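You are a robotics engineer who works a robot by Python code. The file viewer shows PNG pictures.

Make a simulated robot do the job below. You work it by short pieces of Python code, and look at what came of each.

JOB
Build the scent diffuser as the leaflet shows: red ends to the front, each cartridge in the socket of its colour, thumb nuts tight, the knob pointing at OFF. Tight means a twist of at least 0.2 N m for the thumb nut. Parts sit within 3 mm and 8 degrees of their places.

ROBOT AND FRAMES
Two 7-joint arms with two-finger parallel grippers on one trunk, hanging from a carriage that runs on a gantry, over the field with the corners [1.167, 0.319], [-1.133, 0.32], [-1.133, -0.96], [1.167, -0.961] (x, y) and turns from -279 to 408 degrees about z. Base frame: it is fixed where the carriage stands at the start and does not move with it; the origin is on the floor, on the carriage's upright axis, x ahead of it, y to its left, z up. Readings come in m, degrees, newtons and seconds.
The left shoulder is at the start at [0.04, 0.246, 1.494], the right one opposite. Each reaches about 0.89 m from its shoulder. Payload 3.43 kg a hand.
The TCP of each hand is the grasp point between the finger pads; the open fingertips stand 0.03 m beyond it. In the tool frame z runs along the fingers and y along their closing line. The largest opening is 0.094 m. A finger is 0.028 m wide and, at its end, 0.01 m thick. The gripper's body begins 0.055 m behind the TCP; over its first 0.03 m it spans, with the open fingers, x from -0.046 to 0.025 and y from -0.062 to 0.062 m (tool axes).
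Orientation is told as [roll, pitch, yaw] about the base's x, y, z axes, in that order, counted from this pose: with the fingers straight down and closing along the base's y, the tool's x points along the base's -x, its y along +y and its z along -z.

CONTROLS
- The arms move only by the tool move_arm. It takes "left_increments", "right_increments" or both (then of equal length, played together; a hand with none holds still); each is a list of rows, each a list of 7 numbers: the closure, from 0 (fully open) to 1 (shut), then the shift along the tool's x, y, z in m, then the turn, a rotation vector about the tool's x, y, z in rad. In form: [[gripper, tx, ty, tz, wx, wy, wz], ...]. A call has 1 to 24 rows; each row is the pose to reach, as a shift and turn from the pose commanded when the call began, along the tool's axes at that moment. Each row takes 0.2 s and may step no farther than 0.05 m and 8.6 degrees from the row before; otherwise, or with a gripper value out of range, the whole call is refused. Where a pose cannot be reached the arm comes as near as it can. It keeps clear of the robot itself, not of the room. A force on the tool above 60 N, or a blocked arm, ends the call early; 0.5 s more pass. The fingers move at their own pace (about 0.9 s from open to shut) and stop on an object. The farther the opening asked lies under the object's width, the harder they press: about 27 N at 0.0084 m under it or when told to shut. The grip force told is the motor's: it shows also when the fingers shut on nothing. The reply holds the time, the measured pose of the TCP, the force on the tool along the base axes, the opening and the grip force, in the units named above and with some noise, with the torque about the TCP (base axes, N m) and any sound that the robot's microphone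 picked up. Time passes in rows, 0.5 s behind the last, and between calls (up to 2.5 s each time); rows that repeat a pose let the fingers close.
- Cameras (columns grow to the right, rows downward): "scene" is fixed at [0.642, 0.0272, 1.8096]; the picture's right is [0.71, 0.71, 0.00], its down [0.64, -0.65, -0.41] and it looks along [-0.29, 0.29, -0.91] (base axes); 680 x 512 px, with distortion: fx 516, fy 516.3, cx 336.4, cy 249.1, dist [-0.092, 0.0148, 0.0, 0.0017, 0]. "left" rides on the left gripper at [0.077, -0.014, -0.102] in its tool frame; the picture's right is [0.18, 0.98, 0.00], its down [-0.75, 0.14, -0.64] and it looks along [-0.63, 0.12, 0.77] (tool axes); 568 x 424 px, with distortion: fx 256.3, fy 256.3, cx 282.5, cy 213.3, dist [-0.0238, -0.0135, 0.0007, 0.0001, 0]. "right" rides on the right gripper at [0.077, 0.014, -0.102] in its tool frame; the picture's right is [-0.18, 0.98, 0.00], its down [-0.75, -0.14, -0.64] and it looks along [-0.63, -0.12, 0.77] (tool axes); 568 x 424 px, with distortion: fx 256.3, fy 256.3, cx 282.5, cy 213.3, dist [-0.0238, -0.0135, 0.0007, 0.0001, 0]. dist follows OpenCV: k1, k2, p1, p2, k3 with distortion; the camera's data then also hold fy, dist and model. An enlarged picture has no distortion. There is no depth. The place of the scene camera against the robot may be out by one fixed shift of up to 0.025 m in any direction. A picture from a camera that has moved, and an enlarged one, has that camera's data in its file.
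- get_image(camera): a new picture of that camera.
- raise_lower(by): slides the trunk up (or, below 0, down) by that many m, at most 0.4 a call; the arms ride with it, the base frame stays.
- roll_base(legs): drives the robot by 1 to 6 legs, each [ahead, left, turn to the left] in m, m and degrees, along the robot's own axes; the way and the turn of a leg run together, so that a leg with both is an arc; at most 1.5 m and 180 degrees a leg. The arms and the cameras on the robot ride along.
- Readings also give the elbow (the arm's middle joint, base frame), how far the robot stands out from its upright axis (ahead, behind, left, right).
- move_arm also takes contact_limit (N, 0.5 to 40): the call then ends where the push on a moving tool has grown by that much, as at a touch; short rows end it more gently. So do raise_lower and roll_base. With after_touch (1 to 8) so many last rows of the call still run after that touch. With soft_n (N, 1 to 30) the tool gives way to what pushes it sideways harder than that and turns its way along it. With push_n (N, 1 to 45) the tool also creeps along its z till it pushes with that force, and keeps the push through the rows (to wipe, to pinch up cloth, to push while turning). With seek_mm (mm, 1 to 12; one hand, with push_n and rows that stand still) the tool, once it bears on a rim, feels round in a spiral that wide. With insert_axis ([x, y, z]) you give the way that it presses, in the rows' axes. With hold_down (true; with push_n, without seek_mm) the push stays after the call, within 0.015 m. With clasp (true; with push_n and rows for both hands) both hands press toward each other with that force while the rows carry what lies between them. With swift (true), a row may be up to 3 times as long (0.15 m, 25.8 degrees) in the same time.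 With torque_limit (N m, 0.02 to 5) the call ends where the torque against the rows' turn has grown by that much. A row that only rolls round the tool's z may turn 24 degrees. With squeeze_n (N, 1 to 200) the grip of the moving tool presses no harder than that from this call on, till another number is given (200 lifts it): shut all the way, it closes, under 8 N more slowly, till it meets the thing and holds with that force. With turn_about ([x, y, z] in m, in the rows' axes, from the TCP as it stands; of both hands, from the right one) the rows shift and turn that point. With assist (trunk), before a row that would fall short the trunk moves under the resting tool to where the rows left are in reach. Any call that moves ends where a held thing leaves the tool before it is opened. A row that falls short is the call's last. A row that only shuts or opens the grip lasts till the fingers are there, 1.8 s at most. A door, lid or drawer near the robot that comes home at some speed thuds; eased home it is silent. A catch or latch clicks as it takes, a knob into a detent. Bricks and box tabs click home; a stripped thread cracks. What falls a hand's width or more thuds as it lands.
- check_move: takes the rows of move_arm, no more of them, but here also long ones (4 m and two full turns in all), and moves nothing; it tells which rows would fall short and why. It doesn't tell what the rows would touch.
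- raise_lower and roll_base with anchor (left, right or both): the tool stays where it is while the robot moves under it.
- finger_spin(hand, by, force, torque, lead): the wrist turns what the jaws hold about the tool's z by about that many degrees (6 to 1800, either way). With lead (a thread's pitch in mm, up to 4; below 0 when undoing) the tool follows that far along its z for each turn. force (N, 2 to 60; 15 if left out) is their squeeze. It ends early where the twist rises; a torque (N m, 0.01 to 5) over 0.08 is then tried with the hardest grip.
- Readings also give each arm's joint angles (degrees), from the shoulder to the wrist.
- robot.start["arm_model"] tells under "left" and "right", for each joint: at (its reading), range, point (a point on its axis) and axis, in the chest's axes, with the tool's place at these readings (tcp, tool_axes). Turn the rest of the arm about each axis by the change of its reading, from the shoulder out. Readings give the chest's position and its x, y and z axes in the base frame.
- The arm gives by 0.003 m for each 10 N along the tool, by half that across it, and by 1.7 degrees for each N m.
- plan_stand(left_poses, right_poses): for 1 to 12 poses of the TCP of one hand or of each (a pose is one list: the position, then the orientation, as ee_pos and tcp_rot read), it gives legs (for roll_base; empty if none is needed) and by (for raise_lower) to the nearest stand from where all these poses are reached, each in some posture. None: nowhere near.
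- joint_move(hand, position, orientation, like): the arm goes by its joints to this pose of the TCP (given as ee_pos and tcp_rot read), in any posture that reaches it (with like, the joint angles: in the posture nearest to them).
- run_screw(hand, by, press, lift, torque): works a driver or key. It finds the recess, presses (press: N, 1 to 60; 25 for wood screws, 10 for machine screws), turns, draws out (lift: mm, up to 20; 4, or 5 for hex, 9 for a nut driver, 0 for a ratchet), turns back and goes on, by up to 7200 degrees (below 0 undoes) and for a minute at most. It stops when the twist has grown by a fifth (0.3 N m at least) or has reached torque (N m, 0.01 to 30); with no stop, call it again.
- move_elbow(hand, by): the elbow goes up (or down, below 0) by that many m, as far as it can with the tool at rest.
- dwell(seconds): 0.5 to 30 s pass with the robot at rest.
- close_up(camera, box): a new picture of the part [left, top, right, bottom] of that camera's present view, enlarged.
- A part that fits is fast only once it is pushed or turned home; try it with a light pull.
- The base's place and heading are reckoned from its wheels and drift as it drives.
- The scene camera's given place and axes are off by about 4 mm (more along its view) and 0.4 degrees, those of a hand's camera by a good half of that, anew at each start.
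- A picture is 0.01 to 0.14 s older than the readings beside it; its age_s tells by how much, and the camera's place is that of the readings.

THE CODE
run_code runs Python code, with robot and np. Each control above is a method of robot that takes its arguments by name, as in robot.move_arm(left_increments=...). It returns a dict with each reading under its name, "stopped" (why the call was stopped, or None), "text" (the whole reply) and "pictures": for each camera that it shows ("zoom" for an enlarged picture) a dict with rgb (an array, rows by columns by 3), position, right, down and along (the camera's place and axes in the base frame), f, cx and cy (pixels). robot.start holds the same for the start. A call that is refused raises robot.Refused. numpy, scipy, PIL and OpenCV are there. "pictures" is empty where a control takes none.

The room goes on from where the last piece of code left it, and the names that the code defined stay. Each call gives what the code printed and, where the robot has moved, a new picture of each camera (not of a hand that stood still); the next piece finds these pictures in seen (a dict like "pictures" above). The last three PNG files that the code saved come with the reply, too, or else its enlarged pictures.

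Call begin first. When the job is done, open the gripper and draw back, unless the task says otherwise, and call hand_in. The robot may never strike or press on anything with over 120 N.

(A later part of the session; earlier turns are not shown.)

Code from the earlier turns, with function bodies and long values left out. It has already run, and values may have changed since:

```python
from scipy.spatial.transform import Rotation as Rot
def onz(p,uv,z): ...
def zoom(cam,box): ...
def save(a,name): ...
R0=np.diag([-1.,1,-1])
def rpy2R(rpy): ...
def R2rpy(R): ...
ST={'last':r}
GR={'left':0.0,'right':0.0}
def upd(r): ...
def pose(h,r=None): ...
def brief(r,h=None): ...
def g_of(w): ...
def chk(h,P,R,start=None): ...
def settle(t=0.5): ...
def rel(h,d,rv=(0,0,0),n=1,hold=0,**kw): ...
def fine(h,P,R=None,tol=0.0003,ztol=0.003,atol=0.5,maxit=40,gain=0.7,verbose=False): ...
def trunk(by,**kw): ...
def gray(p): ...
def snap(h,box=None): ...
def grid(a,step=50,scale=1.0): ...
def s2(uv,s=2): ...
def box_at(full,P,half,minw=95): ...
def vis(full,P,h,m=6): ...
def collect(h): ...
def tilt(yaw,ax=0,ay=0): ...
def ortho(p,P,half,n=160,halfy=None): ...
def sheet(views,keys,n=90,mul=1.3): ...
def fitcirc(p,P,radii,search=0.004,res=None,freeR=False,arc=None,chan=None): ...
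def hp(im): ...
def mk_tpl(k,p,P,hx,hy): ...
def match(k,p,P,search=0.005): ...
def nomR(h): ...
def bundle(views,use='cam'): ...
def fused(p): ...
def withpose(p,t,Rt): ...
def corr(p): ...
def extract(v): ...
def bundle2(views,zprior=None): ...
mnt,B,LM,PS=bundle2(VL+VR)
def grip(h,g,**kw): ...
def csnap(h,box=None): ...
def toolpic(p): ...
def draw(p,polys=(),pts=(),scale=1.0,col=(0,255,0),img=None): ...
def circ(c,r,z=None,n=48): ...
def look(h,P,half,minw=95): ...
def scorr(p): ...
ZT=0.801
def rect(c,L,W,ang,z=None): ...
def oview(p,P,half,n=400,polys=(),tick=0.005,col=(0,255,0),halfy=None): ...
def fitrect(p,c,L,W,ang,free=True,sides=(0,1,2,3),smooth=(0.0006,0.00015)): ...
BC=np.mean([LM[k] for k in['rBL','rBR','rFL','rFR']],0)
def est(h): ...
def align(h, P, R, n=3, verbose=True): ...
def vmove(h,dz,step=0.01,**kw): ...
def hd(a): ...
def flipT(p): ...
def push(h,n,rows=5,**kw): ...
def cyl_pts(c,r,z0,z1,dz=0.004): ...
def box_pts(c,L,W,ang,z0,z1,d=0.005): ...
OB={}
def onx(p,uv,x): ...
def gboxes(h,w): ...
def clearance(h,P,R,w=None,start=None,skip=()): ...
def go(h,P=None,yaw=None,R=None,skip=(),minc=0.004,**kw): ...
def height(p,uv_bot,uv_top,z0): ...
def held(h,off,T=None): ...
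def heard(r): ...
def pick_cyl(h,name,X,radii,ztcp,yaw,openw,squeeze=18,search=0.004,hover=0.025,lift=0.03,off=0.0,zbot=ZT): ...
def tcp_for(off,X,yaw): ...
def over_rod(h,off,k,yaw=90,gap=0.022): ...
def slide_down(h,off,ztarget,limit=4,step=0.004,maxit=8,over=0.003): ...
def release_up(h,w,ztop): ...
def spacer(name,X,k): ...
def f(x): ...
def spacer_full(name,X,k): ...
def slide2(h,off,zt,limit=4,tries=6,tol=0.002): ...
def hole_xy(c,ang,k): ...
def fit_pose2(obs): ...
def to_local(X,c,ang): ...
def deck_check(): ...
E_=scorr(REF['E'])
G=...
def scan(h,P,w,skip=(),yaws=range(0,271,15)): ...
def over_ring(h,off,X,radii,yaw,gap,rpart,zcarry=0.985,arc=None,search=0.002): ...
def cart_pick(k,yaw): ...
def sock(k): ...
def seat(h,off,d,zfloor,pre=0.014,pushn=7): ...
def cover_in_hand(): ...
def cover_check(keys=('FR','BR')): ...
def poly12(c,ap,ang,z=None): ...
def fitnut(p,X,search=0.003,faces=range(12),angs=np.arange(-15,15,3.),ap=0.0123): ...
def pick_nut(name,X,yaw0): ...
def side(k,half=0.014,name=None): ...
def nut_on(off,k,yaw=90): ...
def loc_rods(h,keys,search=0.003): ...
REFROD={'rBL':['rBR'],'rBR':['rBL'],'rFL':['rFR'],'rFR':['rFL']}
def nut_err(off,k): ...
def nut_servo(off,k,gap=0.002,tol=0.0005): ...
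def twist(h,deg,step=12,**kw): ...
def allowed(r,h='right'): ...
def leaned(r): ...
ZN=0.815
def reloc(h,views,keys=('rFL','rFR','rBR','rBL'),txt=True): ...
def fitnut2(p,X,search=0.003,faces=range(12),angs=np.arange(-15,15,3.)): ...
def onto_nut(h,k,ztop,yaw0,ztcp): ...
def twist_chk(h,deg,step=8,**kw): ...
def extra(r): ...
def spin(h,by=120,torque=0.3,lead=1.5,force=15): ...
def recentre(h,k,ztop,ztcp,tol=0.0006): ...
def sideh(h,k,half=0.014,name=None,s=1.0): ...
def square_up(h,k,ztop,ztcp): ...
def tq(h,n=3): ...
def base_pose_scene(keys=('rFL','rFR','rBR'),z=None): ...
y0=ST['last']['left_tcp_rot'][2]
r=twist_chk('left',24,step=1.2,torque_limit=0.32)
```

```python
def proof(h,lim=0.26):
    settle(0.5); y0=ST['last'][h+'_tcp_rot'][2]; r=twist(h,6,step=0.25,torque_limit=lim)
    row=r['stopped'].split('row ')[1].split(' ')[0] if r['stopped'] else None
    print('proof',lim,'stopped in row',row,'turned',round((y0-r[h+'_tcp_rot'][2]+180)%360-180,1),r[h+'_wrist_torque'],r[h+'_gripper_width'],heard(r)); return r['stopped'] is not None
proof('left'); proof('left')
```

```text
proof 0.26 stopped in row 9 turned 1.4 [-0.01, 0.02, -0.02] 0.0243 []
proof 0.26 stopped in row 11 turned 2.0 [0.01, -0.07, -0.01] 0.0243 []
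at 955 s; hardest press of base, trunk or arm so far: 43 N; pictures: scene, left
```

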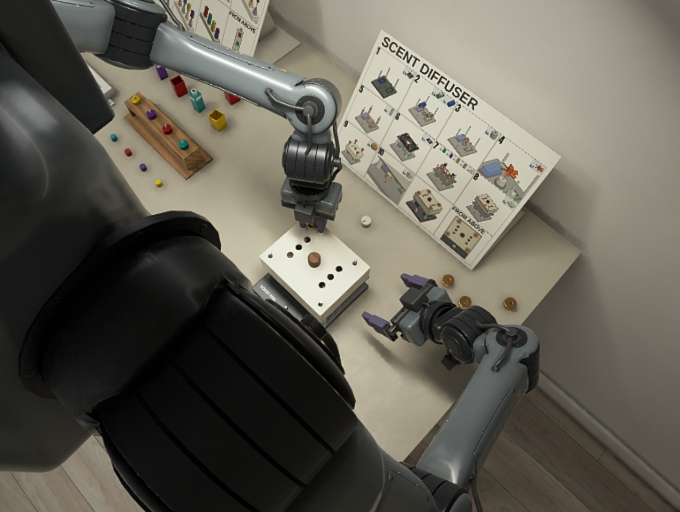

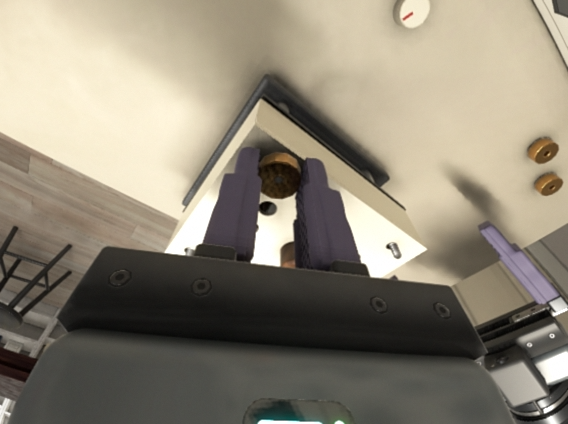

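```python
release_up('left',0.038,0.99)
OB['nBL']=cyl_pts(LM['rBL'],0.013,0.915,0.929)
go('left',[0.18,0.27,0.98],yaw=0,g=0.0,quiet=True)
r=go('left',[0.17,0.25,0.915],R=tilt(0,0,-45)); print(leaned(r))
r=go('right',[0.56,0.33,0.93],yaw=180); print(leaned(r),r['right_elbow'])
G.update({k:onz(E_,uv,ZN) for k,uv in [('n2',(384,214)),('n3',(444,291)),('n4',(607,296))]})
for k in ('n2','n3','n4'):
    OB[k]=cyl_pts(G[k],0.013,ZT,ZN); print(k,G[k],scan('right',[*G[k][:2],0.836],0.04,(k,),yaws=range(90,271,30)))
r=trunk(-0.05,anchor='both'); brief(r); print(r['chest position'])
```

```text
left p [0.1685, 0.2509, 0.9159] rot [-0.7, -44.7, 0.0] F [0.5, 0.4, 1.1] T [0.01, 0.01, 0.01] w 0.0936 gf 0.0 q [32.9, 50.3, -89.1, 88.6, -26.2, 11.3, 17.8]
  TXT: left joints allow a turn about the tool's z of: [210.0, -190.0] | hardest press of base, trunk or arm so far: 43 N | stops so far: 1
[]
right p [0.5604, 0.3286, 0.93] rot [-0.2, 0.0, 179.9] F [0.9, 0.5, -0.1] T [0.02, 0.05, -0.01] w 0.0936 gf 0.2 q [8.6, 29.2, -28.2, 88.0, -75.2, -59.3, 13.3]
  TXT: right joints allow a turn about the tool's z of: [330.0, -210.0] | hardest press of base, trunk or arm so far: 43 N | stops so far: 1
[] [0.7337, 0.0859, 1.2215]
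n2 [0.5519 0.4481 0.815 ] [(90, 11, 'n3'), (120, 13, 'n3'), (150, 25, 'n3'), (180, 28, 'n3'), (210, 15, 'n3'), (240, 9, 'n3'), (270, 11, 'n3')]
n3 [0.6055 0.4361 0.815 ] [(90, 11, 'n2'), (120, 12, 'n2'), (150, 26, 'n2'), (180, 28, 'n2'), (210, 15, 'n2'), (240, 10, 'n2'), (270, 11, 'n2')]
n4 [0.6728 0.4984 0.815 ] [(90, 39, 'leaflet'), (120, 44, 'n3'), (150, 44, 'n3'), (180, 43, 'leaflet'), (210, 43, 'leaflet'), (240, 56, 'leaflet'), (270, 47, 'n3')]
left p [0.168, 0.2493, 0.9163] rot [-0.7, -44.6, 0.2] F [1.0, 0.1, 0.6] T [0.03, 0.0, 0.02] w 0.0936 gf 0.0 q [36.0, 56.2, -88.6, 99.4, -28.4, 7.8, 22.1]
right p [0.5601, 0.3299, 0.9293] rot [-0.2, -0.1, 179.9] F [0.8, 0.0, 0.4] T [0.04, 0.01, 0.01] w 0.0936 gf 0.0 q [20.9, 39.0, -44.6, 96.8, -83.6, -47.8, 36.0]
  TXT: hardest press of base, trunk or arm so far: 43 N | stops so far: 1
[0.3395, -0.0431, 1.467]
at 966 s; hardest press of base, trunk or arm so far: 43 N; pictures: scene, right, left
```

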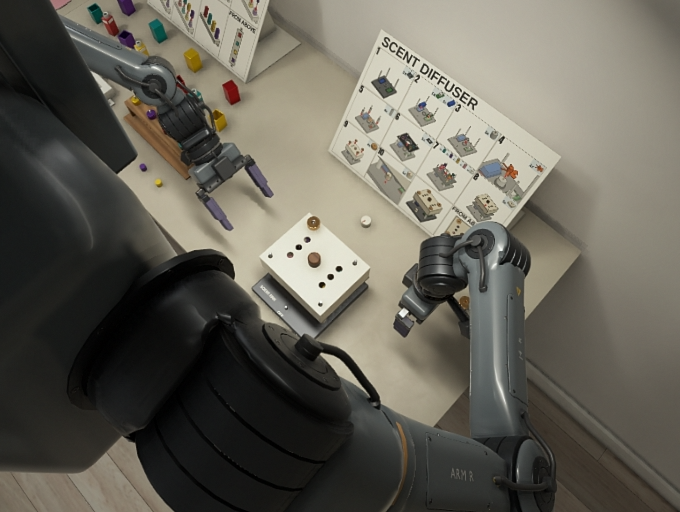

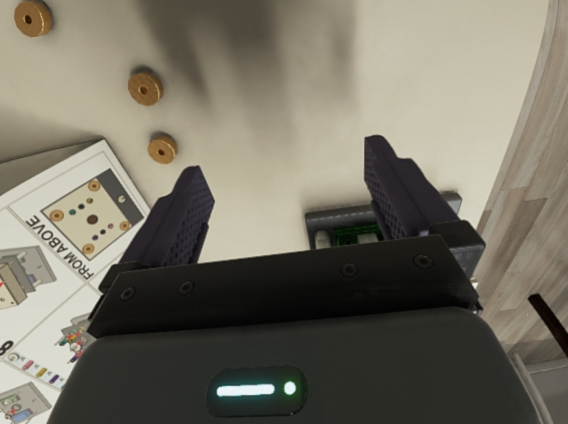

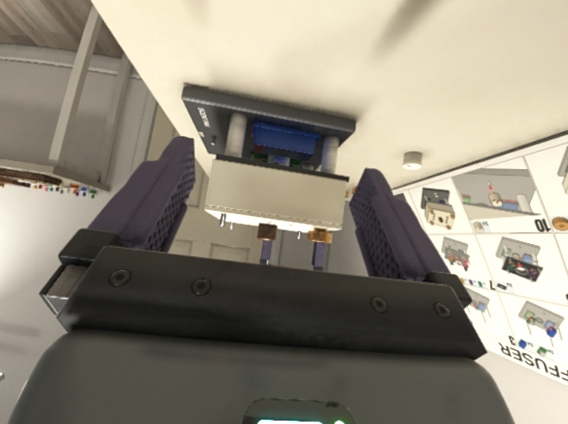

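```python
def pick_nut(name,X,yaw0,ztcp=0.8352):
    h='right'; X=np.array([X[0],X[1],ZN])
    go(h,[X[0],X[1],0.92],yaw=yaw0,g=g_of(0.04),quiet=True,skip=(name,))
    go(h,[X[0],X[1],0.868],yaw=yaw0,quiet=True,step=0.015,skip=(name,)); settle()
    p=look(h,X,0.018); c,ap,ang,s,ch=fitnut2(p,X,search=0.004); print('nut',c,round(ap,4),round(ang,1),round(s,2),'hole-centre',((ch-c)*1000).round(1))
    assert s>2 and abs(ap-0.0124)<0.0006
    im1=oview(p,c,0.017,340,[poly12(c,ap,ang),circ(ch,0.004)])
    yaw=ang+30*round((yaw0-ang)/30); t,Rt=p['T']; R=rpy2R([0,0,yaw]); P2=np.array([c[0],c[1],ztcp])
    cl=clearance(h,P2,R,skip=(name,)); t_=chk(h,P2,R); print('yaw',round(yaw,1),cl,t_); assert cl[0]>0.003 and 'every row' in t_
    rel(h,(P2-t)*[1,1,0],rv=Rot.from_matrix(R@Rt.T).as_rotvec(),n=3,hold=1)
    r=vmove(h,ztcp-est(h)[0][2],step=0.004,contact_limit=3)
    if r['stopped']: brief(r,h); raise RuntimeError('touch')
    for i in range(8):
        p=look(h,c,0.018); c2,ap2,ang2,s,ch=fitnut2(p,c,search=0.002,angs=[ang]); t,Rt=p['T']; e=R0@(Rt.T@((c2+ch)/2-t)); print(' offset',(e*1000).round(1),'z',round(t[2],4))
        dz=ztcp-t[2]
        if abs(e[0])<0.0005 and abs(e[1])<0.0008 and abs(dz)<0.0012: break
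        rel(h,Rt@(R0@np.array([e[0]*0.7,e[1]*0.7,0]))+[0,0,dz*0.6],hold=1)
    r=grip(h,1.0,squeeze_n=20); zg=(est(h)[0][2]+t[2])/2; print('gripped',r[h+'_gripper_width'],r[h+'_gripper_force'],round(zg,4)); OB.pop(name,None)
    vmove(h,0.03)
    pb=flipT(snap(h,[232,125,332,200])); Xt=np.array([0,0,ZN-zg]); cb,_,s=fitcirc(pb,Xt,[0.004],search=0.0025); c3,ap3,ang3,s3=fitnut(pb,cb,search=0.001,faces=[0,1,11,5,6,7],angs=[0],ap=0.0124); print('in hand hole',(cb*1000).round(1),'poly',(c3*1000).round(1),round(ap3,4),round(ang3,1))
    save(np.hstack([im1,oview(pb,Xt,0.017,340,[poly12(c3,ap3,ang3),circ(cb,0.004),poly12(c3,ap3,ang3,ZT+0.004-zg)])]),'pick_nut.png')
    brief(ST['last'],h)
    return np.array([(cb[0]+c3[0])/2,0.0,ZT-zg])
NO=pick_nut('n2',G['n2'],170); print(NO)
```

```text
nut [0.5519 0.4497 0.815 ] 0.012 -14.3 3.97 hole-centre [ 0.1 -0.3  0. ]
yaw 165.7 (0.0311, 'n3', np.float64(0.57)) every row is in reach
 offset [ -0.7  -0.3 -19.1] z 0.8341
 offset [ -0.1   0.4 -19.4] z 0.8344
gripped 0.0244 16.0 0.8344
in hand hole [ -0.4  -0.1 -19.4] poly [ -0.3  -0.1 -19.4] 0.0123 -0.0
right p [0.5511, 0.4491, 0.8648] rot [-0.3, 0.0, 165.9] F [0.1, -0.6, -0.1] T [0.01, -0.02, 0.02] w 0.0244 gf 16.2 q [39.4, 27.4, -61.0, 59.8, -64.1, -36.4, 28.5]
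  TXT: right joints allow a turn about the tool's z of: [290.0, -250.0] | hardest press of base, trunk or arm so far: 43 N | stops so far: 1
[-0.0004  0.     -0.0334]
at 976 s; hardest press of base, trunk or arm so far: 43 N; pictures: scene, right, pick_nut.png
```

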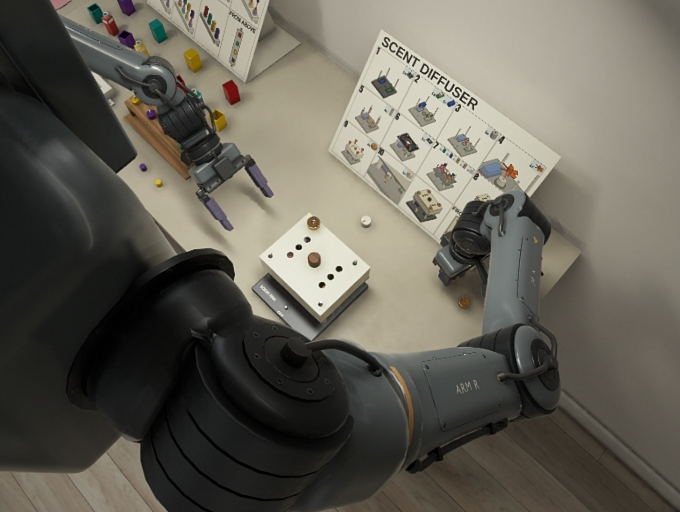

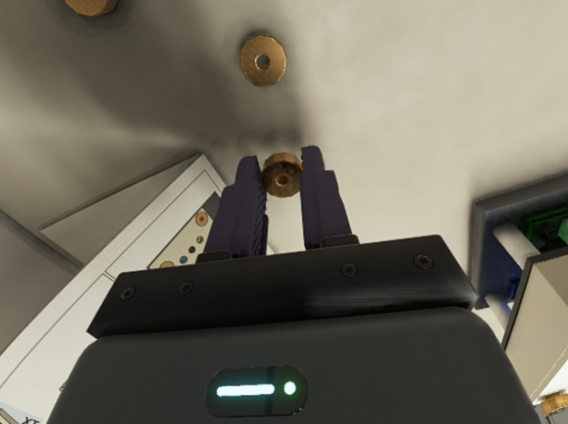

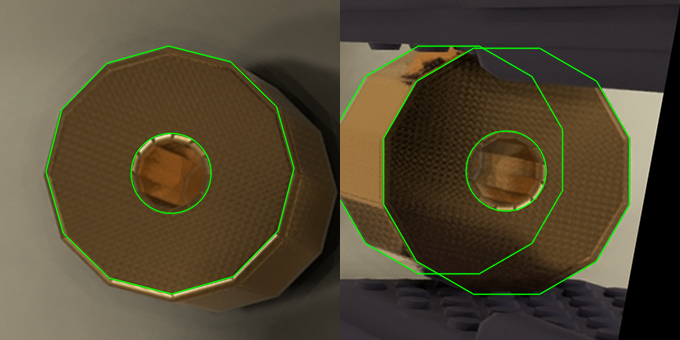

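```python
def nut_on2(off,k,yaw,refs):
    REFROD[k]=refs; p0=pose('right')[0]
    go('right',[p0[0],p0[1]-0.02,0.93],quiet=True,step=0.02)
    cz=ST['last']['chest position'][2]
    if cz<1.505: trunk(1.52-cz,anchor='left')
    p0=pose('right')[0]
    if p0[2]<0.985: go('right',[p0[0],p0[1],0.99],quiet=True)
    d=over_rod('right',off,k,yaw=yaw,gap=0.034); assert np.hypot(d[0],d[1])<0.003
    r=rel('right',[d[0],d[1],d[2]+0.005],n=6,hold=1,contact_limit=3); assert not r['stopped']
    nut_servo(off,k)
    r=vmove('right',-0.014,step=0.0007,contact_limit=2.5); hb=held('right',off); print('touch',hb,r['right_force'],r['stopped'] is not None,heard(r),leaned(r))
    brief(r,'right'); sideh('left',k,name='side.png'); return hb
hb=nut_on2(NO,'rFR',180,['rBR'])
```

```text
rFR seen [-0.5 -0.6  0. ] 5.94 part-rod [ 0.5  1.1 34.2] [  -0.     0.2 -180. ]
 err [0.1 0.8 4.9] 3.8
 err [0.4 0.1 3.1] 3.9
touch [0.4276 0.2091 0.9195] [0.2, 0.3, -1.9] True [] []
right p [0.4277, 0.2104, 0.9527] rot [-0.2, 0.3, 180.0] F [0.2, 0.3, -1.9] T [0.04, 0.0, 0.03] w 0.0244 gf 16.0 q [50.0, 27.4, -104.8, 104.7, -64.6, -42.6, 74.9]
STOPPED: stopped in row 18 (right hand): the force on the tool changed by as much as was asked; the commanded pose now lies on the row's line, as far along as the tool got
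  TXT: right joints allow a turn about the tool's z of: [120.0, -270.0] | hardest press of base, trunk or arm so far: 43 N | stops so far: 1 | stopped in row 18 (right hand): the force on the tool changed by as much as was asked; the commanded pose now lies on the row's line, as far along as the tool got
at 988 s; hardest press of base, trunk or arm so far: 43 N; pictures: scene, right, rod.png, side.png
```

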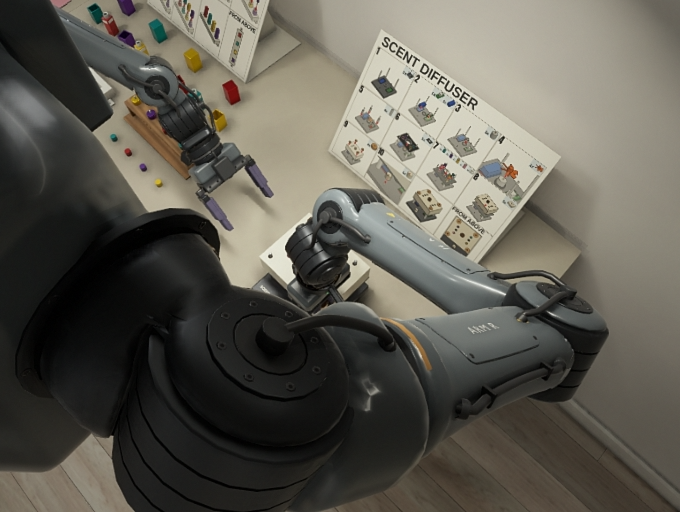

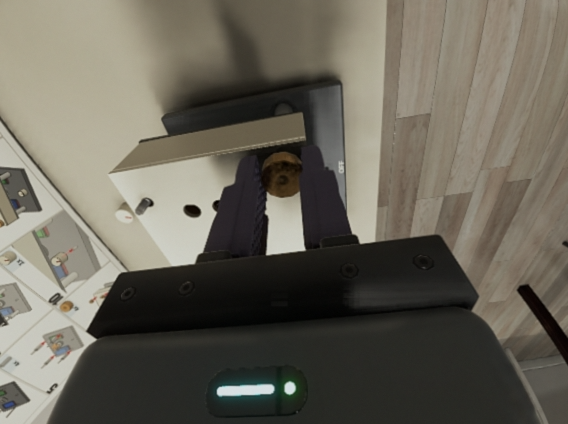

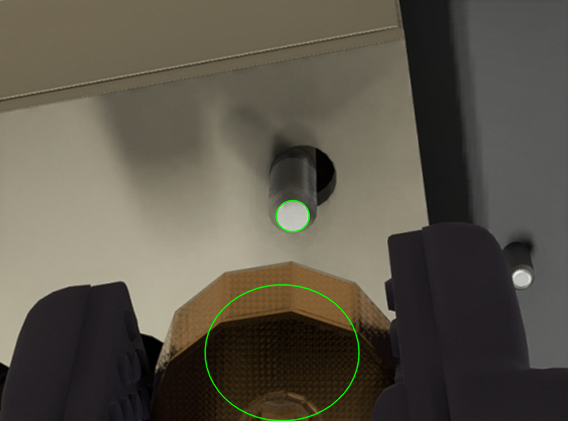

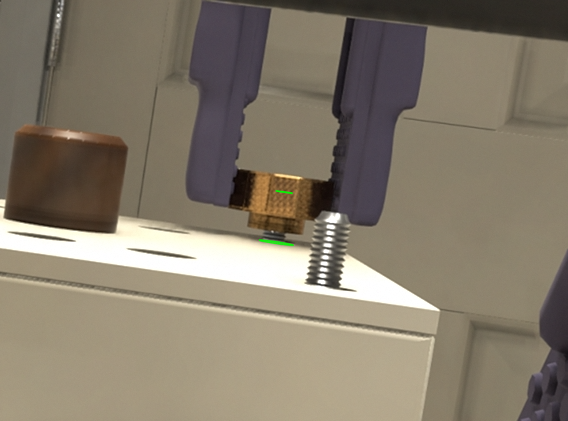

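```python
def screw(h,deg,step,lim,lead=0.001):
    n=int(np.ceil(deg/step)); assert n<=24
    rows=[[GR[h],0,0,float(lead*deg/360*(i+1)/n),0,0,float(np.radians(deg)*(i+1)/n)] for i in range(n)]
    t=robot.check_move(**{h+'_increments':rows})['text']
    if 'every row' not in t: raise RuntimeError(t)
    y0=ST['last'][h+'_tcp_rot'][2]; r=upd(robot.move_arm(**{h+'_increments':rows},torque_limit=lim)); turned=(y0-r[h+'_tcp_rot'][2]+20)%360-20
    print(' screw',round(turned,1),'T',r[h+'_wrist_torque'],'F',r[h+'_force'],'w',r[h+'_gripper_width'],'stop' if r['stopped'] else '',heard(r),leaned(r),'j2',r[h+'_joint angles'][1])
    if leaned(r) or (r['stopped'] and 'torque' not in r['stopped']): brief(r,h); raise RuntimeError('unexpected')
    return r,turned
def run_down(h,k,ztop,maxn=12,stroke=150):
    tot=0
    for i in range(maxn):
        zt=max(0.929,ztop-tot/360*0.001)
        recentre(h,k,zt,zt+0.0208)
        grip(h,1.0,squeeze_n=200)
        r,tn=screw(h,stroke,7.5,0.15); tot+=tn
        if r['stopped']: return r,tot,tn
        grip(h,g_of(0.037)); twist_chk(h,-stroke)
    return r,tot,None
r=twist_chk('right',60,step=6,push_n=2,torque_limit=0.15); print(held('right',NO),r['right_force'],r['right_wrist_torque'],r['right_joint angles'])
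grip('right',g_of(0.037)); twist_chk('right',-180); brief(ST['last'],'right')
r,tot,tn=run_down('right','rFR',0.9325,maxn=3); print(tot)
sideh('left','rFR',name='side.png');
```

```text
[0.4274 0.2102 0.9193] [1.4, 0.5, 3.1] [0.0, -0.02, 0.0] [39.5, 29.4, -90.8, 103.5, -71.1, -48.1, 128.5]
right p [0.4283, 0.2087, 0.9509] rot [0.3, 0.1, -60.2] F [0.8, -0.9, -0.8] T [0.02, -0.04, -0.04] w 0.0372 gf 0.0 q [66.2, 19.1, -126.5, 106.3, -52.0, -33.6, -34.1]
  TXT: right joints allow a turn about the tool's z of: [240.0, -150.0] | hardest press of base, trunk or arm so far: 43 N | stops so far: 1
 centred [  0.6  -0.5 -21.1] z 0.9536 nut at [ 0.6 -1.   0. ] ang 0.3 yaw -60.2
 screw 150.2 T [0.0, -0.03, 0.02] F [0.7, 0.3, 1.1] w 0.024  [] [] j2 29.2
 centred [ -0.2  -0.3 -20.6] z 0.9527 nut at [-0.  -0.9  0. ] ang -0.0 yaw -59.8
 screw 150.0 T [0.03, 0.03, -0.01] F [0.5, 1.0, 0.4] w 0.0239  [] [] j2 29.3
 centred [ -0.2   0.5 -20.7] z 0.9523 nut at [-0.5 -0.7  0. ] ang 0.3 yaw -60.1
 screw 150.1 T [0.0, 0.02, 0.01] F [1.0, -0.1, 0.1] w 0.0239  [] [] j2 29.0
450.30000000000007
at 1030 s; hardest press of base, trunk or arm so far: 43 N; pictures: scene, right, side.png
```

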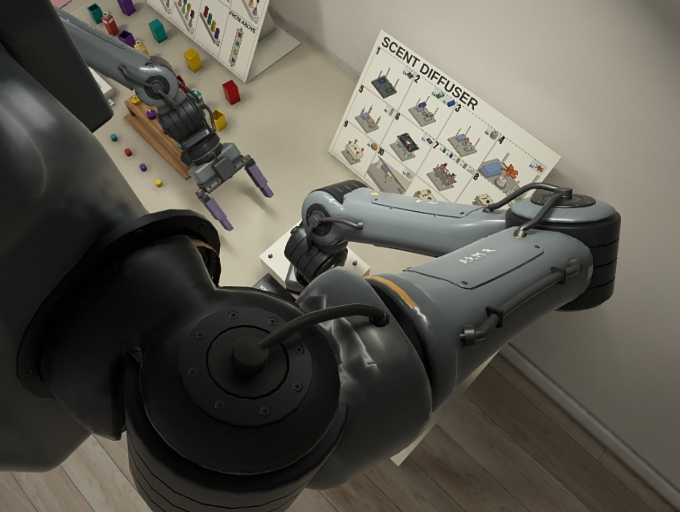

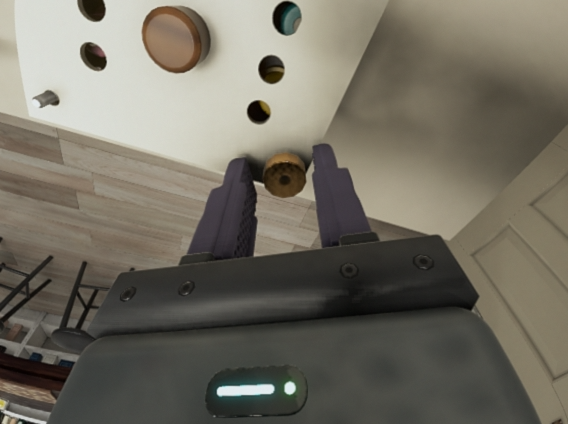

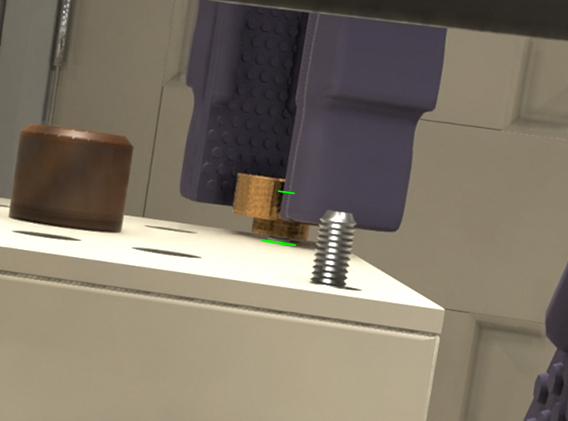

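```python
def tighten(h,k,lim=0.32,room=170):
    # hand is gripping; turn on slowly until the torque limit stops it
    used=0
    for i in range(14):
        al=allowed(ST['last'],h)
        if used>=room or (al is not None and al[0]<70):
            grip(h,g_of(0.037)); twist_chk(h,-120); square_up(h,k,0.929,0.9498); grip(h,1.0,squeeze_n=200); used=0
        # unload
        T,_=tq(h,2)
        if T[2]>0.04: twist(h,-min(2.5,T[2]*5),step=1); T,_=tq(h,2)
        r,tn=screw(h,28,1.2,float(np.clip(lim-max(0,T[2]),0.2,lim))); used+=tn
        if r['stopped']: return True
    return False
r,tot,tn=run_down('right','rFR',0.9308,maxn=8); print(tot,tn)
assert r['stopped']
print(tighten('right','rFR')); proof('right')
sideh('left','rFR',name='side.png');
```

```text
centred [ -0.2   0.5 -21.1] z 0.9519 nut at [-0.5 -1.3  0. ] ang 0.3 yaw -59.9
 screw 150.0 T [-0.03, 0.01, 0.04] F [-1.6, 3.1, -0.4] w 0.024  [] [] j2 29.0
 centred [ -0.8   0.6 -20.8] z 0.9512 nut at [ 0.4 -1.   0. ] ang -0.3 yaw -60.0
 screw 150.1 T [-0.08, 0.03, 0.04] F [0.7, 2.9, -0.7] w 0.0238  [] [] j2 29.2
 centred [  0.3  -0.  -21.6] z 0.9515 nut at [ 0.4 -0.1  0. ] ang -0.5 yaw -59.8
 screw 150.1 T [0.01, 0.01, 0.04] F [1.6, -1.5, -0.2] w 0.0239  [] [] j2 29.2
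 centred [  0.   -0.2 -20.4] z 0.95 nut at [-0.2 -0.5  0. ] ang 0.5 yaw -59.8
 screw 122.5 T [0.0, 0.01, -0.12] F [-0.8, 0.6, 0.0] w 0.0239 stop [] [] j2 28.5
572.7 122.5
 screw 27.7 T [0.0, 0.0, 0.2] F [-0.1, 0.5, 0.0] w 0.0239  [] [] j2 29.2
 screw 27.6 T [0.05, -0.06, 0.23] F [-1.2, 0.0, 0.8] w 0.0239  [] [] j2 29.5
nut ang 4.1 yaw -117.8 turn 1.9
 centred [  0.2   0.  -21. ] z 0.95 nut at [ 0.  -0.7  0. ] ang 3.8 yaw -116.4
 screw 27.6 T [0.0, 0.03, 0.23] F [0.8, 1.5, -0.3] w 0.0242  [] [] j2 26.4
 screw 27.7 T [0.01, -0.03, 0.22] F [-0.1, 0.0, -0.8] w 0.0244  [] [] j2 27.7
 screw 22.4 T [-0.06, 0.02, 0.01] F [-0.6, -0.1, 0.3] w 0.0243 stop [] [] j2 28.7
True
proof 0.26 stopped in row 4 turned 0.4 [-0.02, 0.05, -0.03] 0.0241 []
at 1126 s; hardest press of base, trunk or arm so far: 43 N; pictures: scene, right, side.png
```

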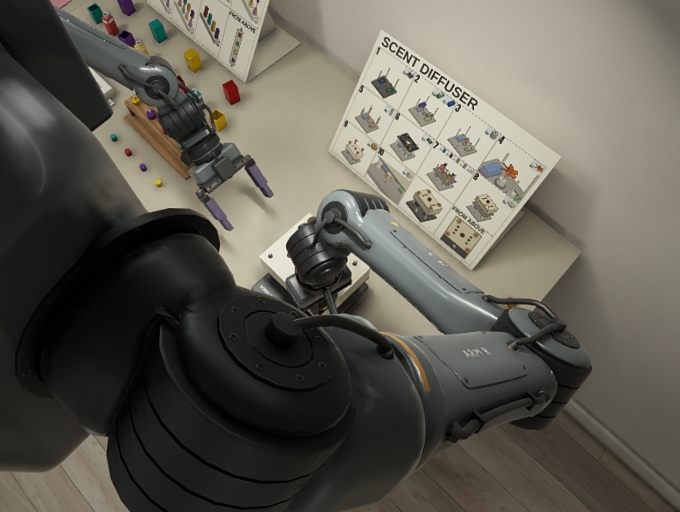

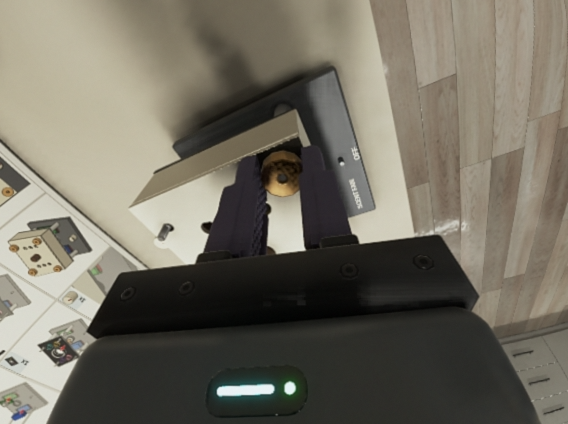

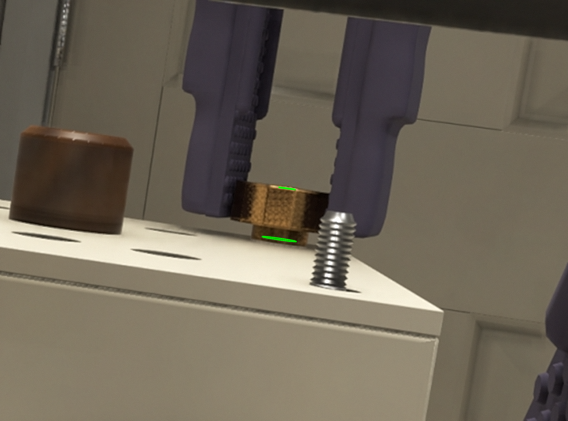

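```python
release_up('right',0.038,0.99); OB['nFR']=cyl_pts(LM['rFR'],0.013,0.915,0.929)
go('right',[0.52,0.33,0.98],yaw=170,quiet=True)
go('right',[0.59,0.41,0.93],yaw=170,quiet=True)
r=trunk(1.465-ST['last']['chest position'][2],anchor='both'); print(r['chest position'],extra(r))
NO=pick_nut('n3',G['n3'],170); print(NO)
def nut_on3(off,k,yaw,vent):
    h='right'; p0=pose(h)[0]
    go(h,[p0[0],p0[1]-0.02,0.93],quiet=True,step=0.02)
    cz=ST['last']['chest position'][2]
    if cz<1.505: trunk(1.52-cz,anchor='left')
    p0=pose(h)[0]
    if p0[2]<0.985: go(h,[p0[0],p0[1],0.99],quiet=True)
    d=over_rod(h,off,k,yaw=yaw,gap=0.034); assert np.hypot(d[0],d[1])<0.003
    V=np.array([BC[0]+vent[0],BC[1]+vent[1],0.915])
    pv=look(h,V,0.01); cv_,_,s=fitcirc(pv,V,[0.006],search=0.003); pr=look(h,LM[k],0.008); cr,_,s2_=fitcirc(pr,LM[k],[0.002],search=0.0025); vr=cr-cv_; print('vent',((cv_-V)*1000).round(1),round(s,1),round(s2_,1))
    r=rel(h,[d[0],d[1],d[2]+0.005],n=6,hold=1,contact_limit=3); assert not r['stopped']
    for i in range(10):
        pv=look(h,V,0.01); c,_,s=fitcirc(pv,V,[0.006],search=0.003); e=held(h,off,pv['T'])-(c+vr); print(' err',(e*1000).round(1),round(s,1))
        if np.hypot(e[0],e[1])<0.0005 and abs(e[2]-0.002)<0.0015: break
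        assert np.hypot(e[0],e[1])<0.005
        rel(h,[-e[0]*0.75,-e[1]*0.75,(0.002-e[2])*0.7],hold=1,contact_limit=3)
    save(oview(pv,V,0.012,300,[circ(c,0.006)]),'rod.png')
    r=vmove(h,-0.014,step=0.0007,contact_limit=2.5); hb=held(h,off); print('touch',hb,r['right_force'],r['stopped'] is not None,heard(r),leaned(r),r['right_joint angles'],allowed(r))
    sideh('left',k,name='side.png'); return hb
hb=nut_on3(NO,'rFL',200,(-0.042,-0.018))
```

```text
[0.3409, -0.0431, 1.4672] 
nut [0.6045 0.4367 0.815 ] 0.0122 -2.4 4.15 hole-centre [ 0.1 -0.1  0. ]
yaw 177.6 (0.0478, 'n4', np.float64(1.0)) every row is in reach
 offset [ -1.6   1.  -20.1] z 0.8351
 offset [ -1.6   0.4 -19.9] z 0.8349
 offset [ -0.6  -0.4 -20.5] z 0.8355
 offset [  1.3  -0.7 -20.1] z 0.8351
 offset [ -0.2  -0.4 -20.4] z 0.8354
gripped 0.0244 16.2 0.8355
in hand hole [ -0.6  -0.2 -20.5] poly [ -0.6  -0.1 -20.5] 0.0123 -0.1
right p [0.6048, 0.4377, 0.8666] rot [-0.1, 0.2, 177.6] F [0.5, 0.2, 0.4] T [0.0, -0.02, 0.01] w 0.0244 gf 16.7 q [57.0, 36.0, -99.0, 67.4, -53.3, -13.9, 34.0]
  TXT: right joints allow a turn about the tool's z of: [320.0, -230.0] | hardest press of base, trunk or arm so far: 43 N | stops so far: 1
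[-0.0006  0.     -0.0345]
rFL seen [-0.8  0.6  0. ] 2.96 part-rod [ 0.2 -0.7 34.2] [   0.1    0.1 -159.9]
vent [-1.9 -4.3  0. ] 2.3 2.9
 err [ 0.1 -0.7  3.6] 1.1
 err [-1.3  0.5  2.6] 1.9
 err [-1.3  1.   2.6] 3.2
 err [0.4 0.  2.5] 1.8
touch [0.2964 0.2094 0.9182] [0.2, 0.6, -1.2] True [] [] [56.9, 1.8, -112.7, 88.8, -65.6, -32.5, 69.2] [120.0, -260.0]
at 1160 s; hardest press of base, trunk or arm so far: 43 N; pictures: scene, right, pick_nut.png, rod.png, side.png
```

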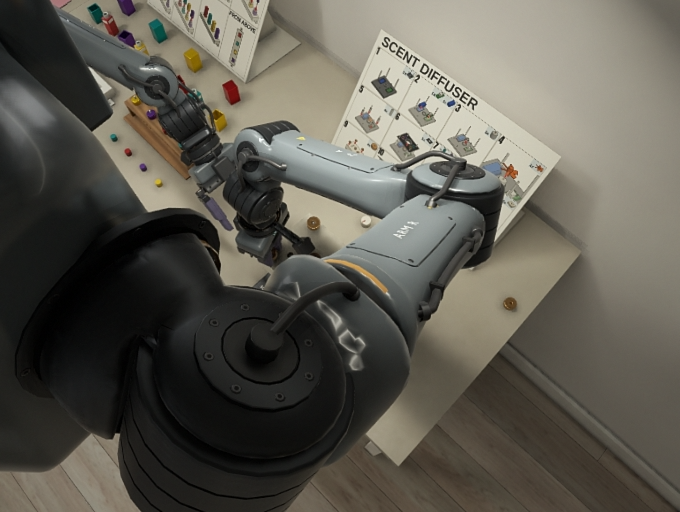

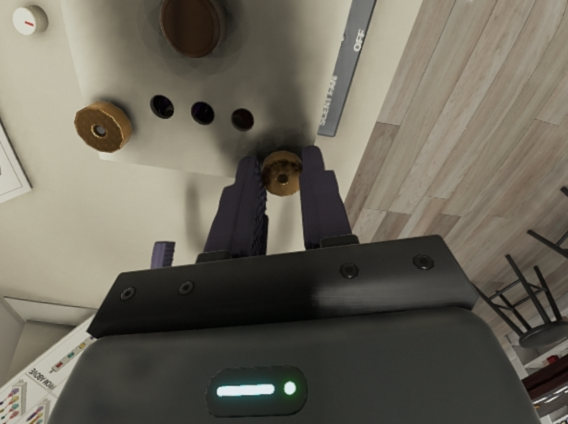

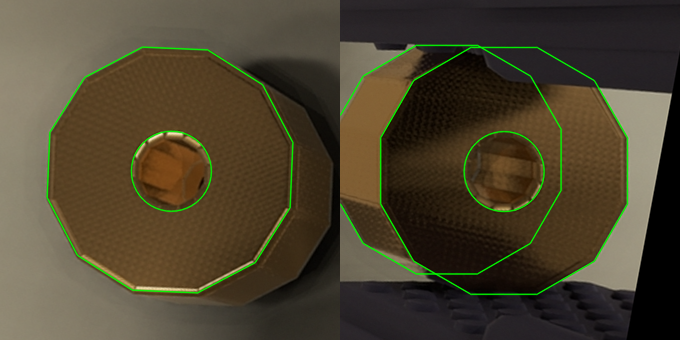

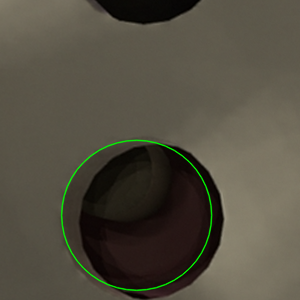

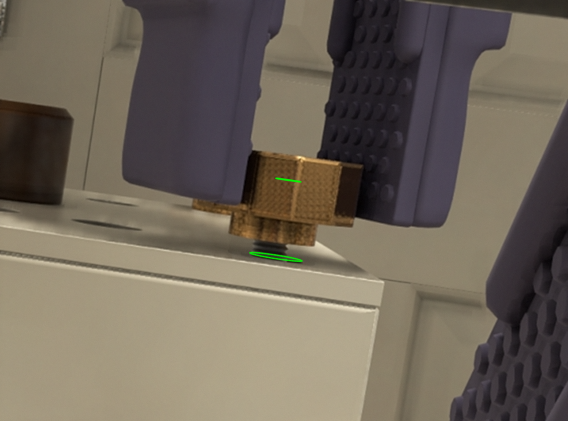

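```python
release_up('right',0.038,0.99); OB['nFL']=cyl_pts(LM['rFL'],0.013,0.918,0.933)
r=go('right',[0.52,0.30,0.98],yaw=180,quiet=True); print(leaned(r))
r=go('right',[0.62,0.33,0.95],yaw=180); print(leaned(r))
r=go('left',[0.18,0.24,0.98],yaw=0,g=g_of(0.036)); print(leaned(r))
onto_nut('left','rFL',0.9322,0,0.953)
r=grip('left',1.0,squeeze_n=200)
r=twist_chk('left',60,step=6,push_n=2,torque_limit=0.15); print(r['left_ee_pos'],r['left_force'],r['left_wrist_torque'],r['left_joint angles'],leaned(r))
grip('left',g_of(0.037)); twist_chk('left',-60)
r,tot,tn=run_down('left','rFL',0.932,maxn=4); print(tot,tn)
```

```text
[]
right p [0.6193, 0.3327, 0.9502] rot [0.1, 0.1, -180.0] F [-1.1, 0.1, 0.7] T [0.0, 0.0, 0.0] w 0.0381 gf 0.1 q [63.3, 49.6, -112.5, 95.9, -48.2, -20.9, 44.5]
  TXT: right joints allow a turn about the tool's z of: [140.0, -230.0] | hardest press of base, trunk or arm so far: 43 N | stops so far: 1
[]
left p [0.1796, 0.2412, 0.981] rot [0.2, -0.3, -0.3] F [-0.7, -0.8, -0.4] T [0.02, -0.03, -0.01] w 0.0366 gf 0.0 q [47.6, 37.4, -93.0, 107.6, -69.2, -40.4, 60.5]
  TXT: left joints allow a turn about the tool's z of: [250.0, -120.0] | hardest press of base, trunk or arm so far: 43 N | stops so far: 1
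[]
nut [ 0.  -0.4  0. ] 0.0123 -10.1 5.62 hole [-0.1 -0.4  0. ]
 offset [ -0.3  -0.8 -22.1] z 0.9543
 offset [ -1.6  -0.6 -20.2] z 0.9524
 offset [  1.   -0.1 -21.8] z 0.954
 offset [  0.8  -0.3 -19.8] z 0.952
 offset [ -0.4   0.5 -19.5] z 0.9517
 offset [  0.   -0.4 -20.9] z 0.9531
left p [0.2967, 0.2101, 0.9536] rot [0.0, 0.1, -9.9] F [0.4, -0.6, 0.4] T [-0.01, -0.02, 0.0] w 0.0366 gf 0.1 q [54.9, 14.2, -109.8, 97.6, -65.4, -37.3, 68.7]
  TXT: left joints allow a turn about the tool's z of: [260.0, -120.0] | hardest press of base, trunk or arm so far: 43 N | stops so far: 1
[0.2971, 0.2106, 0.9534] [-1.0, -0.4, 3.0] [0.02, -0.01, 0.01] [63.2, 9.7, -120.8, 98.7, -58.5, -31.3, 14.9] []
 centred [  0.6  -0.1 -20.3] z 0.9523 nut at [0.5 0.9 0. ] ang -9.9 yaw -9.9
 screw 150.0 T [0.05, 0.0, 0.0] F [2.6, -0.8, 0.2] w 0.0239  [] [] j2 6.3
 centred [  0.6   0.6 -21.3] z 0.9529 nut at [-0.5  0.3  0. ] ang -10.2 yaw -10.2
 screw 149.8 T [0.01, 0.02, 0.01] F [1.2, 0.2, 0.0] w 0.0241  [] [] j2 6.6
 centred [  0.1  -0.  -20.8] z 0.9519 nut at [-0.6 -0.4  0. ] ang -9.2 yaw -9.8
 screw 150.0 T [-0.02, 0.0, 0.0] F [1.6, 1.5, 0.2] w 0.024  [] [] j2 6.5
 centred [  0.1   0.3 -21.1] z 0.9518 nut at [-0.9  0.8  0. ] ang -9.7 yaw -9.9
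 screw 150.1 T [0.01, 0.0, 0.05] F [0.4, 0.2, 1.0] w 0.024  [] [] j2 7.0
599.9 None
at 1226 s; hardest press of base, trunk or arm so far: 43 N; pictures: scene, right, left, nut.png
```

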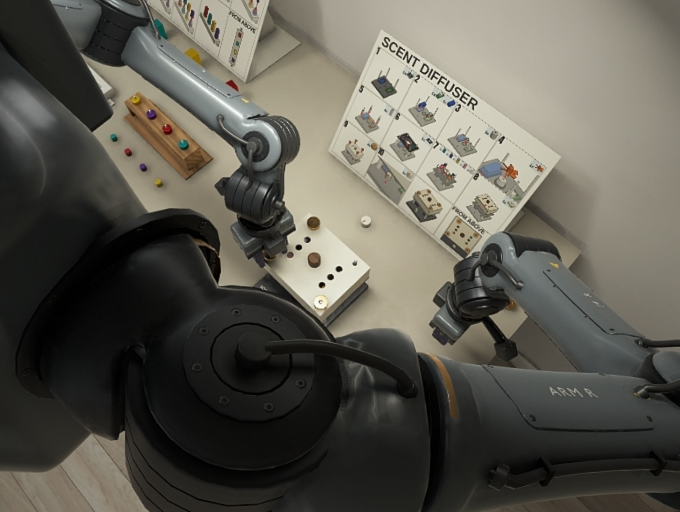

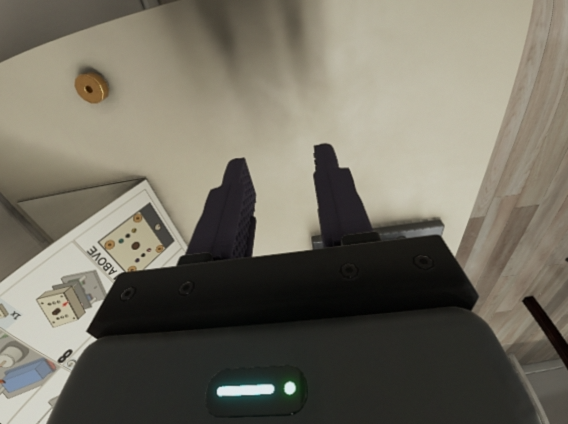

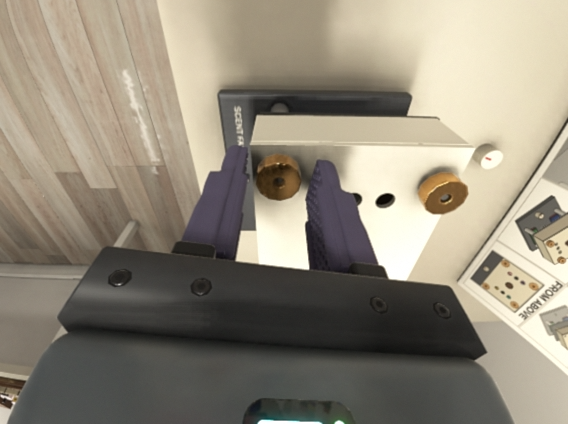

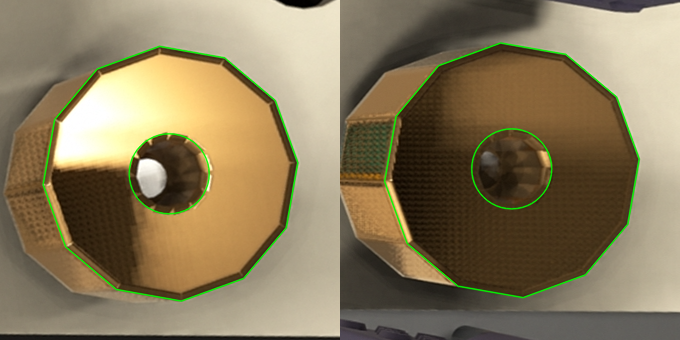

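```python
r,tot,tn=run_down('left','rFL',0.9303,maxn=6); print(tot,tn)
assert r['stopped']
print(tighten('left','rFL',room=max(0,170-tn))); proof('left')
p=look('left',[LM['rFL'][0],LM['rFL'][1],0.929],0.018); save(p['rgb'],'a.png')
```

```text
centred [  0.7   0.1 -21.6] z 0.9519 nut at [0.1 0.4 0. ] ang -9.8 yaw -9.8
 screw 150.1 T [0.04, -0.05, 0.05] F [0.4, -0.2, -0.4] w 0.024  [] [] j2 6.6
 centred [  0.3  -0.3 -20.6] z 0.9505 nut at [0.4 0.9 0. ] ang -9.8 yaw -9.9
 screw 150.1 T [0.0, 0.04, 0.0] F [-2.4, 1.4, 0.3] w 0.0241  [] [] j2 6.6
 centred [  0.6  -0.3 -21.8] z 0.9513 nut at [0.  0.6 0. ] ang -10.0 yaw -9.8
 screw 149.8 T [-0.04, 0.02, 0.06] F [1.7, 1.2, 3.0] w 0.0238  [] [] j2 6.9
 centred [ -0.6  -0.2 -20.8] z 0.9498 nut at [ 1. -0.  0.] ang -10.3 yaw -9.9
 screw 40.9 T [-0.05, -0.02, -0.1] F [0.5, -1.5, -0.9] w 0.0239 stop [] [] j2 15.9
490.9 40.900000000000006
 screw 27.6 T [0.0, -0.1, 0.17] F [-2.6, -2.6, 0.7] w 0.0239  [] [] j2 14.3
 screw 27.5 T [-0.08, 0.1, 0.19] F [-2.5, -1.8, 1.0] w 0.0242  [] [] j2 12.6
 screw 28.1 T [-0.07, -0.02, 0.14] F [-3.6, 1.6, 1.4] w 0.0246  [] [] j2 9.9
 screw 27.2 T [0.09, 0.07, 0.27] F [-2.4, 1.6, 0.6] w 0.0241  [] [] j2 7.0
 screw 7.7 T [0.06, 0.05, -0.06] F [0.1, -0.6, 0.4] w 0.0241 stop [] [] j2 6.0
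True
proof 0.26 stopped in row 11 turned 1.9 [0.08, 0.01, -0.01] 0.0241 []
at 1311 s; hardest press of base, trunk or arm so far: 43 N; pictures: scene, left, a.png
```

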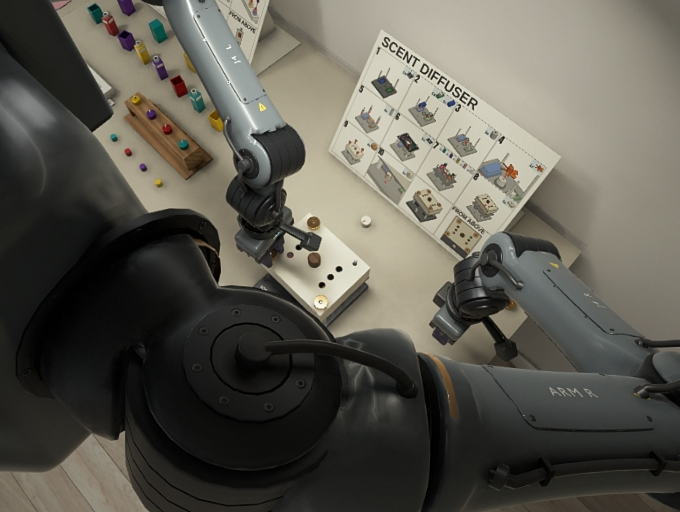

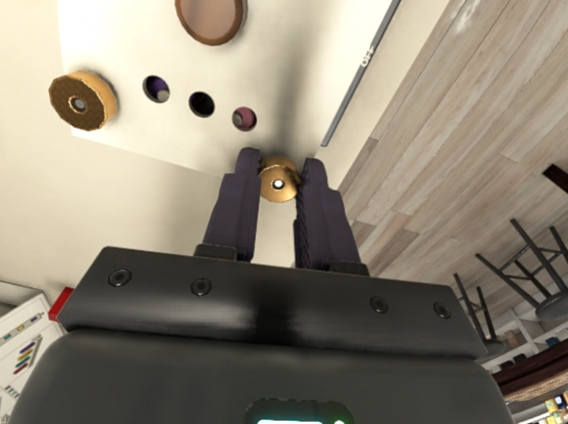

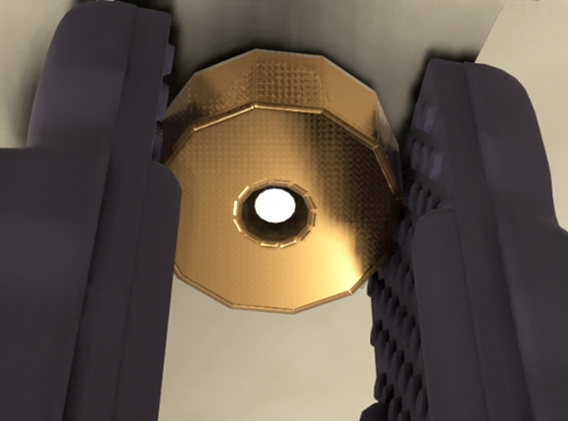

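```python
release_up('left',0.038,0.99); OB['nFL']=cyl_pts(LM['rFL'],0.013,0.915,0.929)
twist_chk('left',-170)
go('left',[0.18,0.27,0.98],yaw=0,g=0.0,quiet=True)
r=go('left',[0.17,0.29,0.915],R=tilt(0,0,-45)); print(leaned(r))
go('right',[0.665,0.47,0.93],yaw=150,quiet=True)
r=trunk(1.41-ST['last']['chest position'][2],anchor='both'); print(r['chest position'],extra(r)); brief(r)
NO=pick_nut('n4',G['n4'],150); print(NO)
hb=nut_on3(NO,'rBR',135,(0.042,0.0))
```

```text
left p [0.1684, 0.2915, 0.915] rot [0.4, -44.9, -0.2] F [-0.6, 0.0, 0.8] T [0.03, -0.01, -0.03] w 0.0934 gf 0.1 q [46.6, 45.8, -106.8, 83.1, -16.5, 17.0, 26.7]
  TXT: left joints allow a turn about the tool's z of: [220.0, -190.0] | hardest press of base, trunk or arm so far: 43 N | stops so far: 1
[]
[0.3398, -0.0437, 1.4089] 
left p [0.1666, 0.2887, 0.9131] rot [0.2, -44.7, 0.0] F [0.3, 1.6, -1.3] T [0.02, -0.03, 0.01] w 0.0934 gf 0.0 q [56.9, 57.8, -105.8, 104.7, -24.0, 10.2, 33.0]
right p [0.6656, 0.4696, 0.9299] rot [0.1, -0.1, 149.9] F [-0.5, -0.7, -0.3] T [0.02, 0.04, 0.0] w 0.0381 gf 0.1 q [72.1, 47.5, -101.2, 79.2, -63.6, -7.3, 63.9]
  TXT: hardest press of base, trunk or arm so far: 43 N | stops so far: 1
nut [0.6735 0.499  0.815 ] 0.0124 -10.7 3.06 hole-centre [ 0.1 -0.1  0. ]
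yaw 139.3 (0.0656, 'leaflet', np.float64(1.0)) every row is in reach
 offset [ -0.1   0.5 -19.7] z 0.8347
gripped 0.0241 16.0 0.8344
in hand hole [  0.2  -0.1 -19.4] poly [  0.   -0.1 -19.4] 0.0123 0.1
right p [0.674, 0.4983, 0.8651] rot [0.2, 0.0, 139.1] F [-0.6, 0.6, 0.3] T [0.0, 0.01, 0.0] w 0.0241 gf 16.4 q [65.5, 38.0, -100.9, 58.7, -57.9, -3.2, 65.1]
  TXT: right joints allow a turn about the tool's z of: [360.0, -260.0] | hardest press of base, trunk or arm so far: 43 N | stops so far: 1
[ 0.0001  0.     -0.0334]
rBR seen [-0.3  0.1  0. ] 3.41 part-rod [-0.6  0.2 34.3] [  0.2  -0.2 135.2]
vent [-0.3 -1.3  0. ] 4.4 3.5
 err [ 1.4 -1.1  4.8] 4.0
 err [ 0.9 -0.6  3.2] 4.0
 err [0.4 0.  3.2] 3.9
touch [0.4174 0.3087 0.9189] [1.0, -2.0, -1.5] True [] [] [55.6, 23.8, -101.5, 90.3, -63.1, -31.1, 109.6] [90.0, -300.0]
at 1348 s; hardest press of base, trunk or arm so far: 43 N; pictures: scene, right, left, pick_nut.png, rod.png, side.png
```

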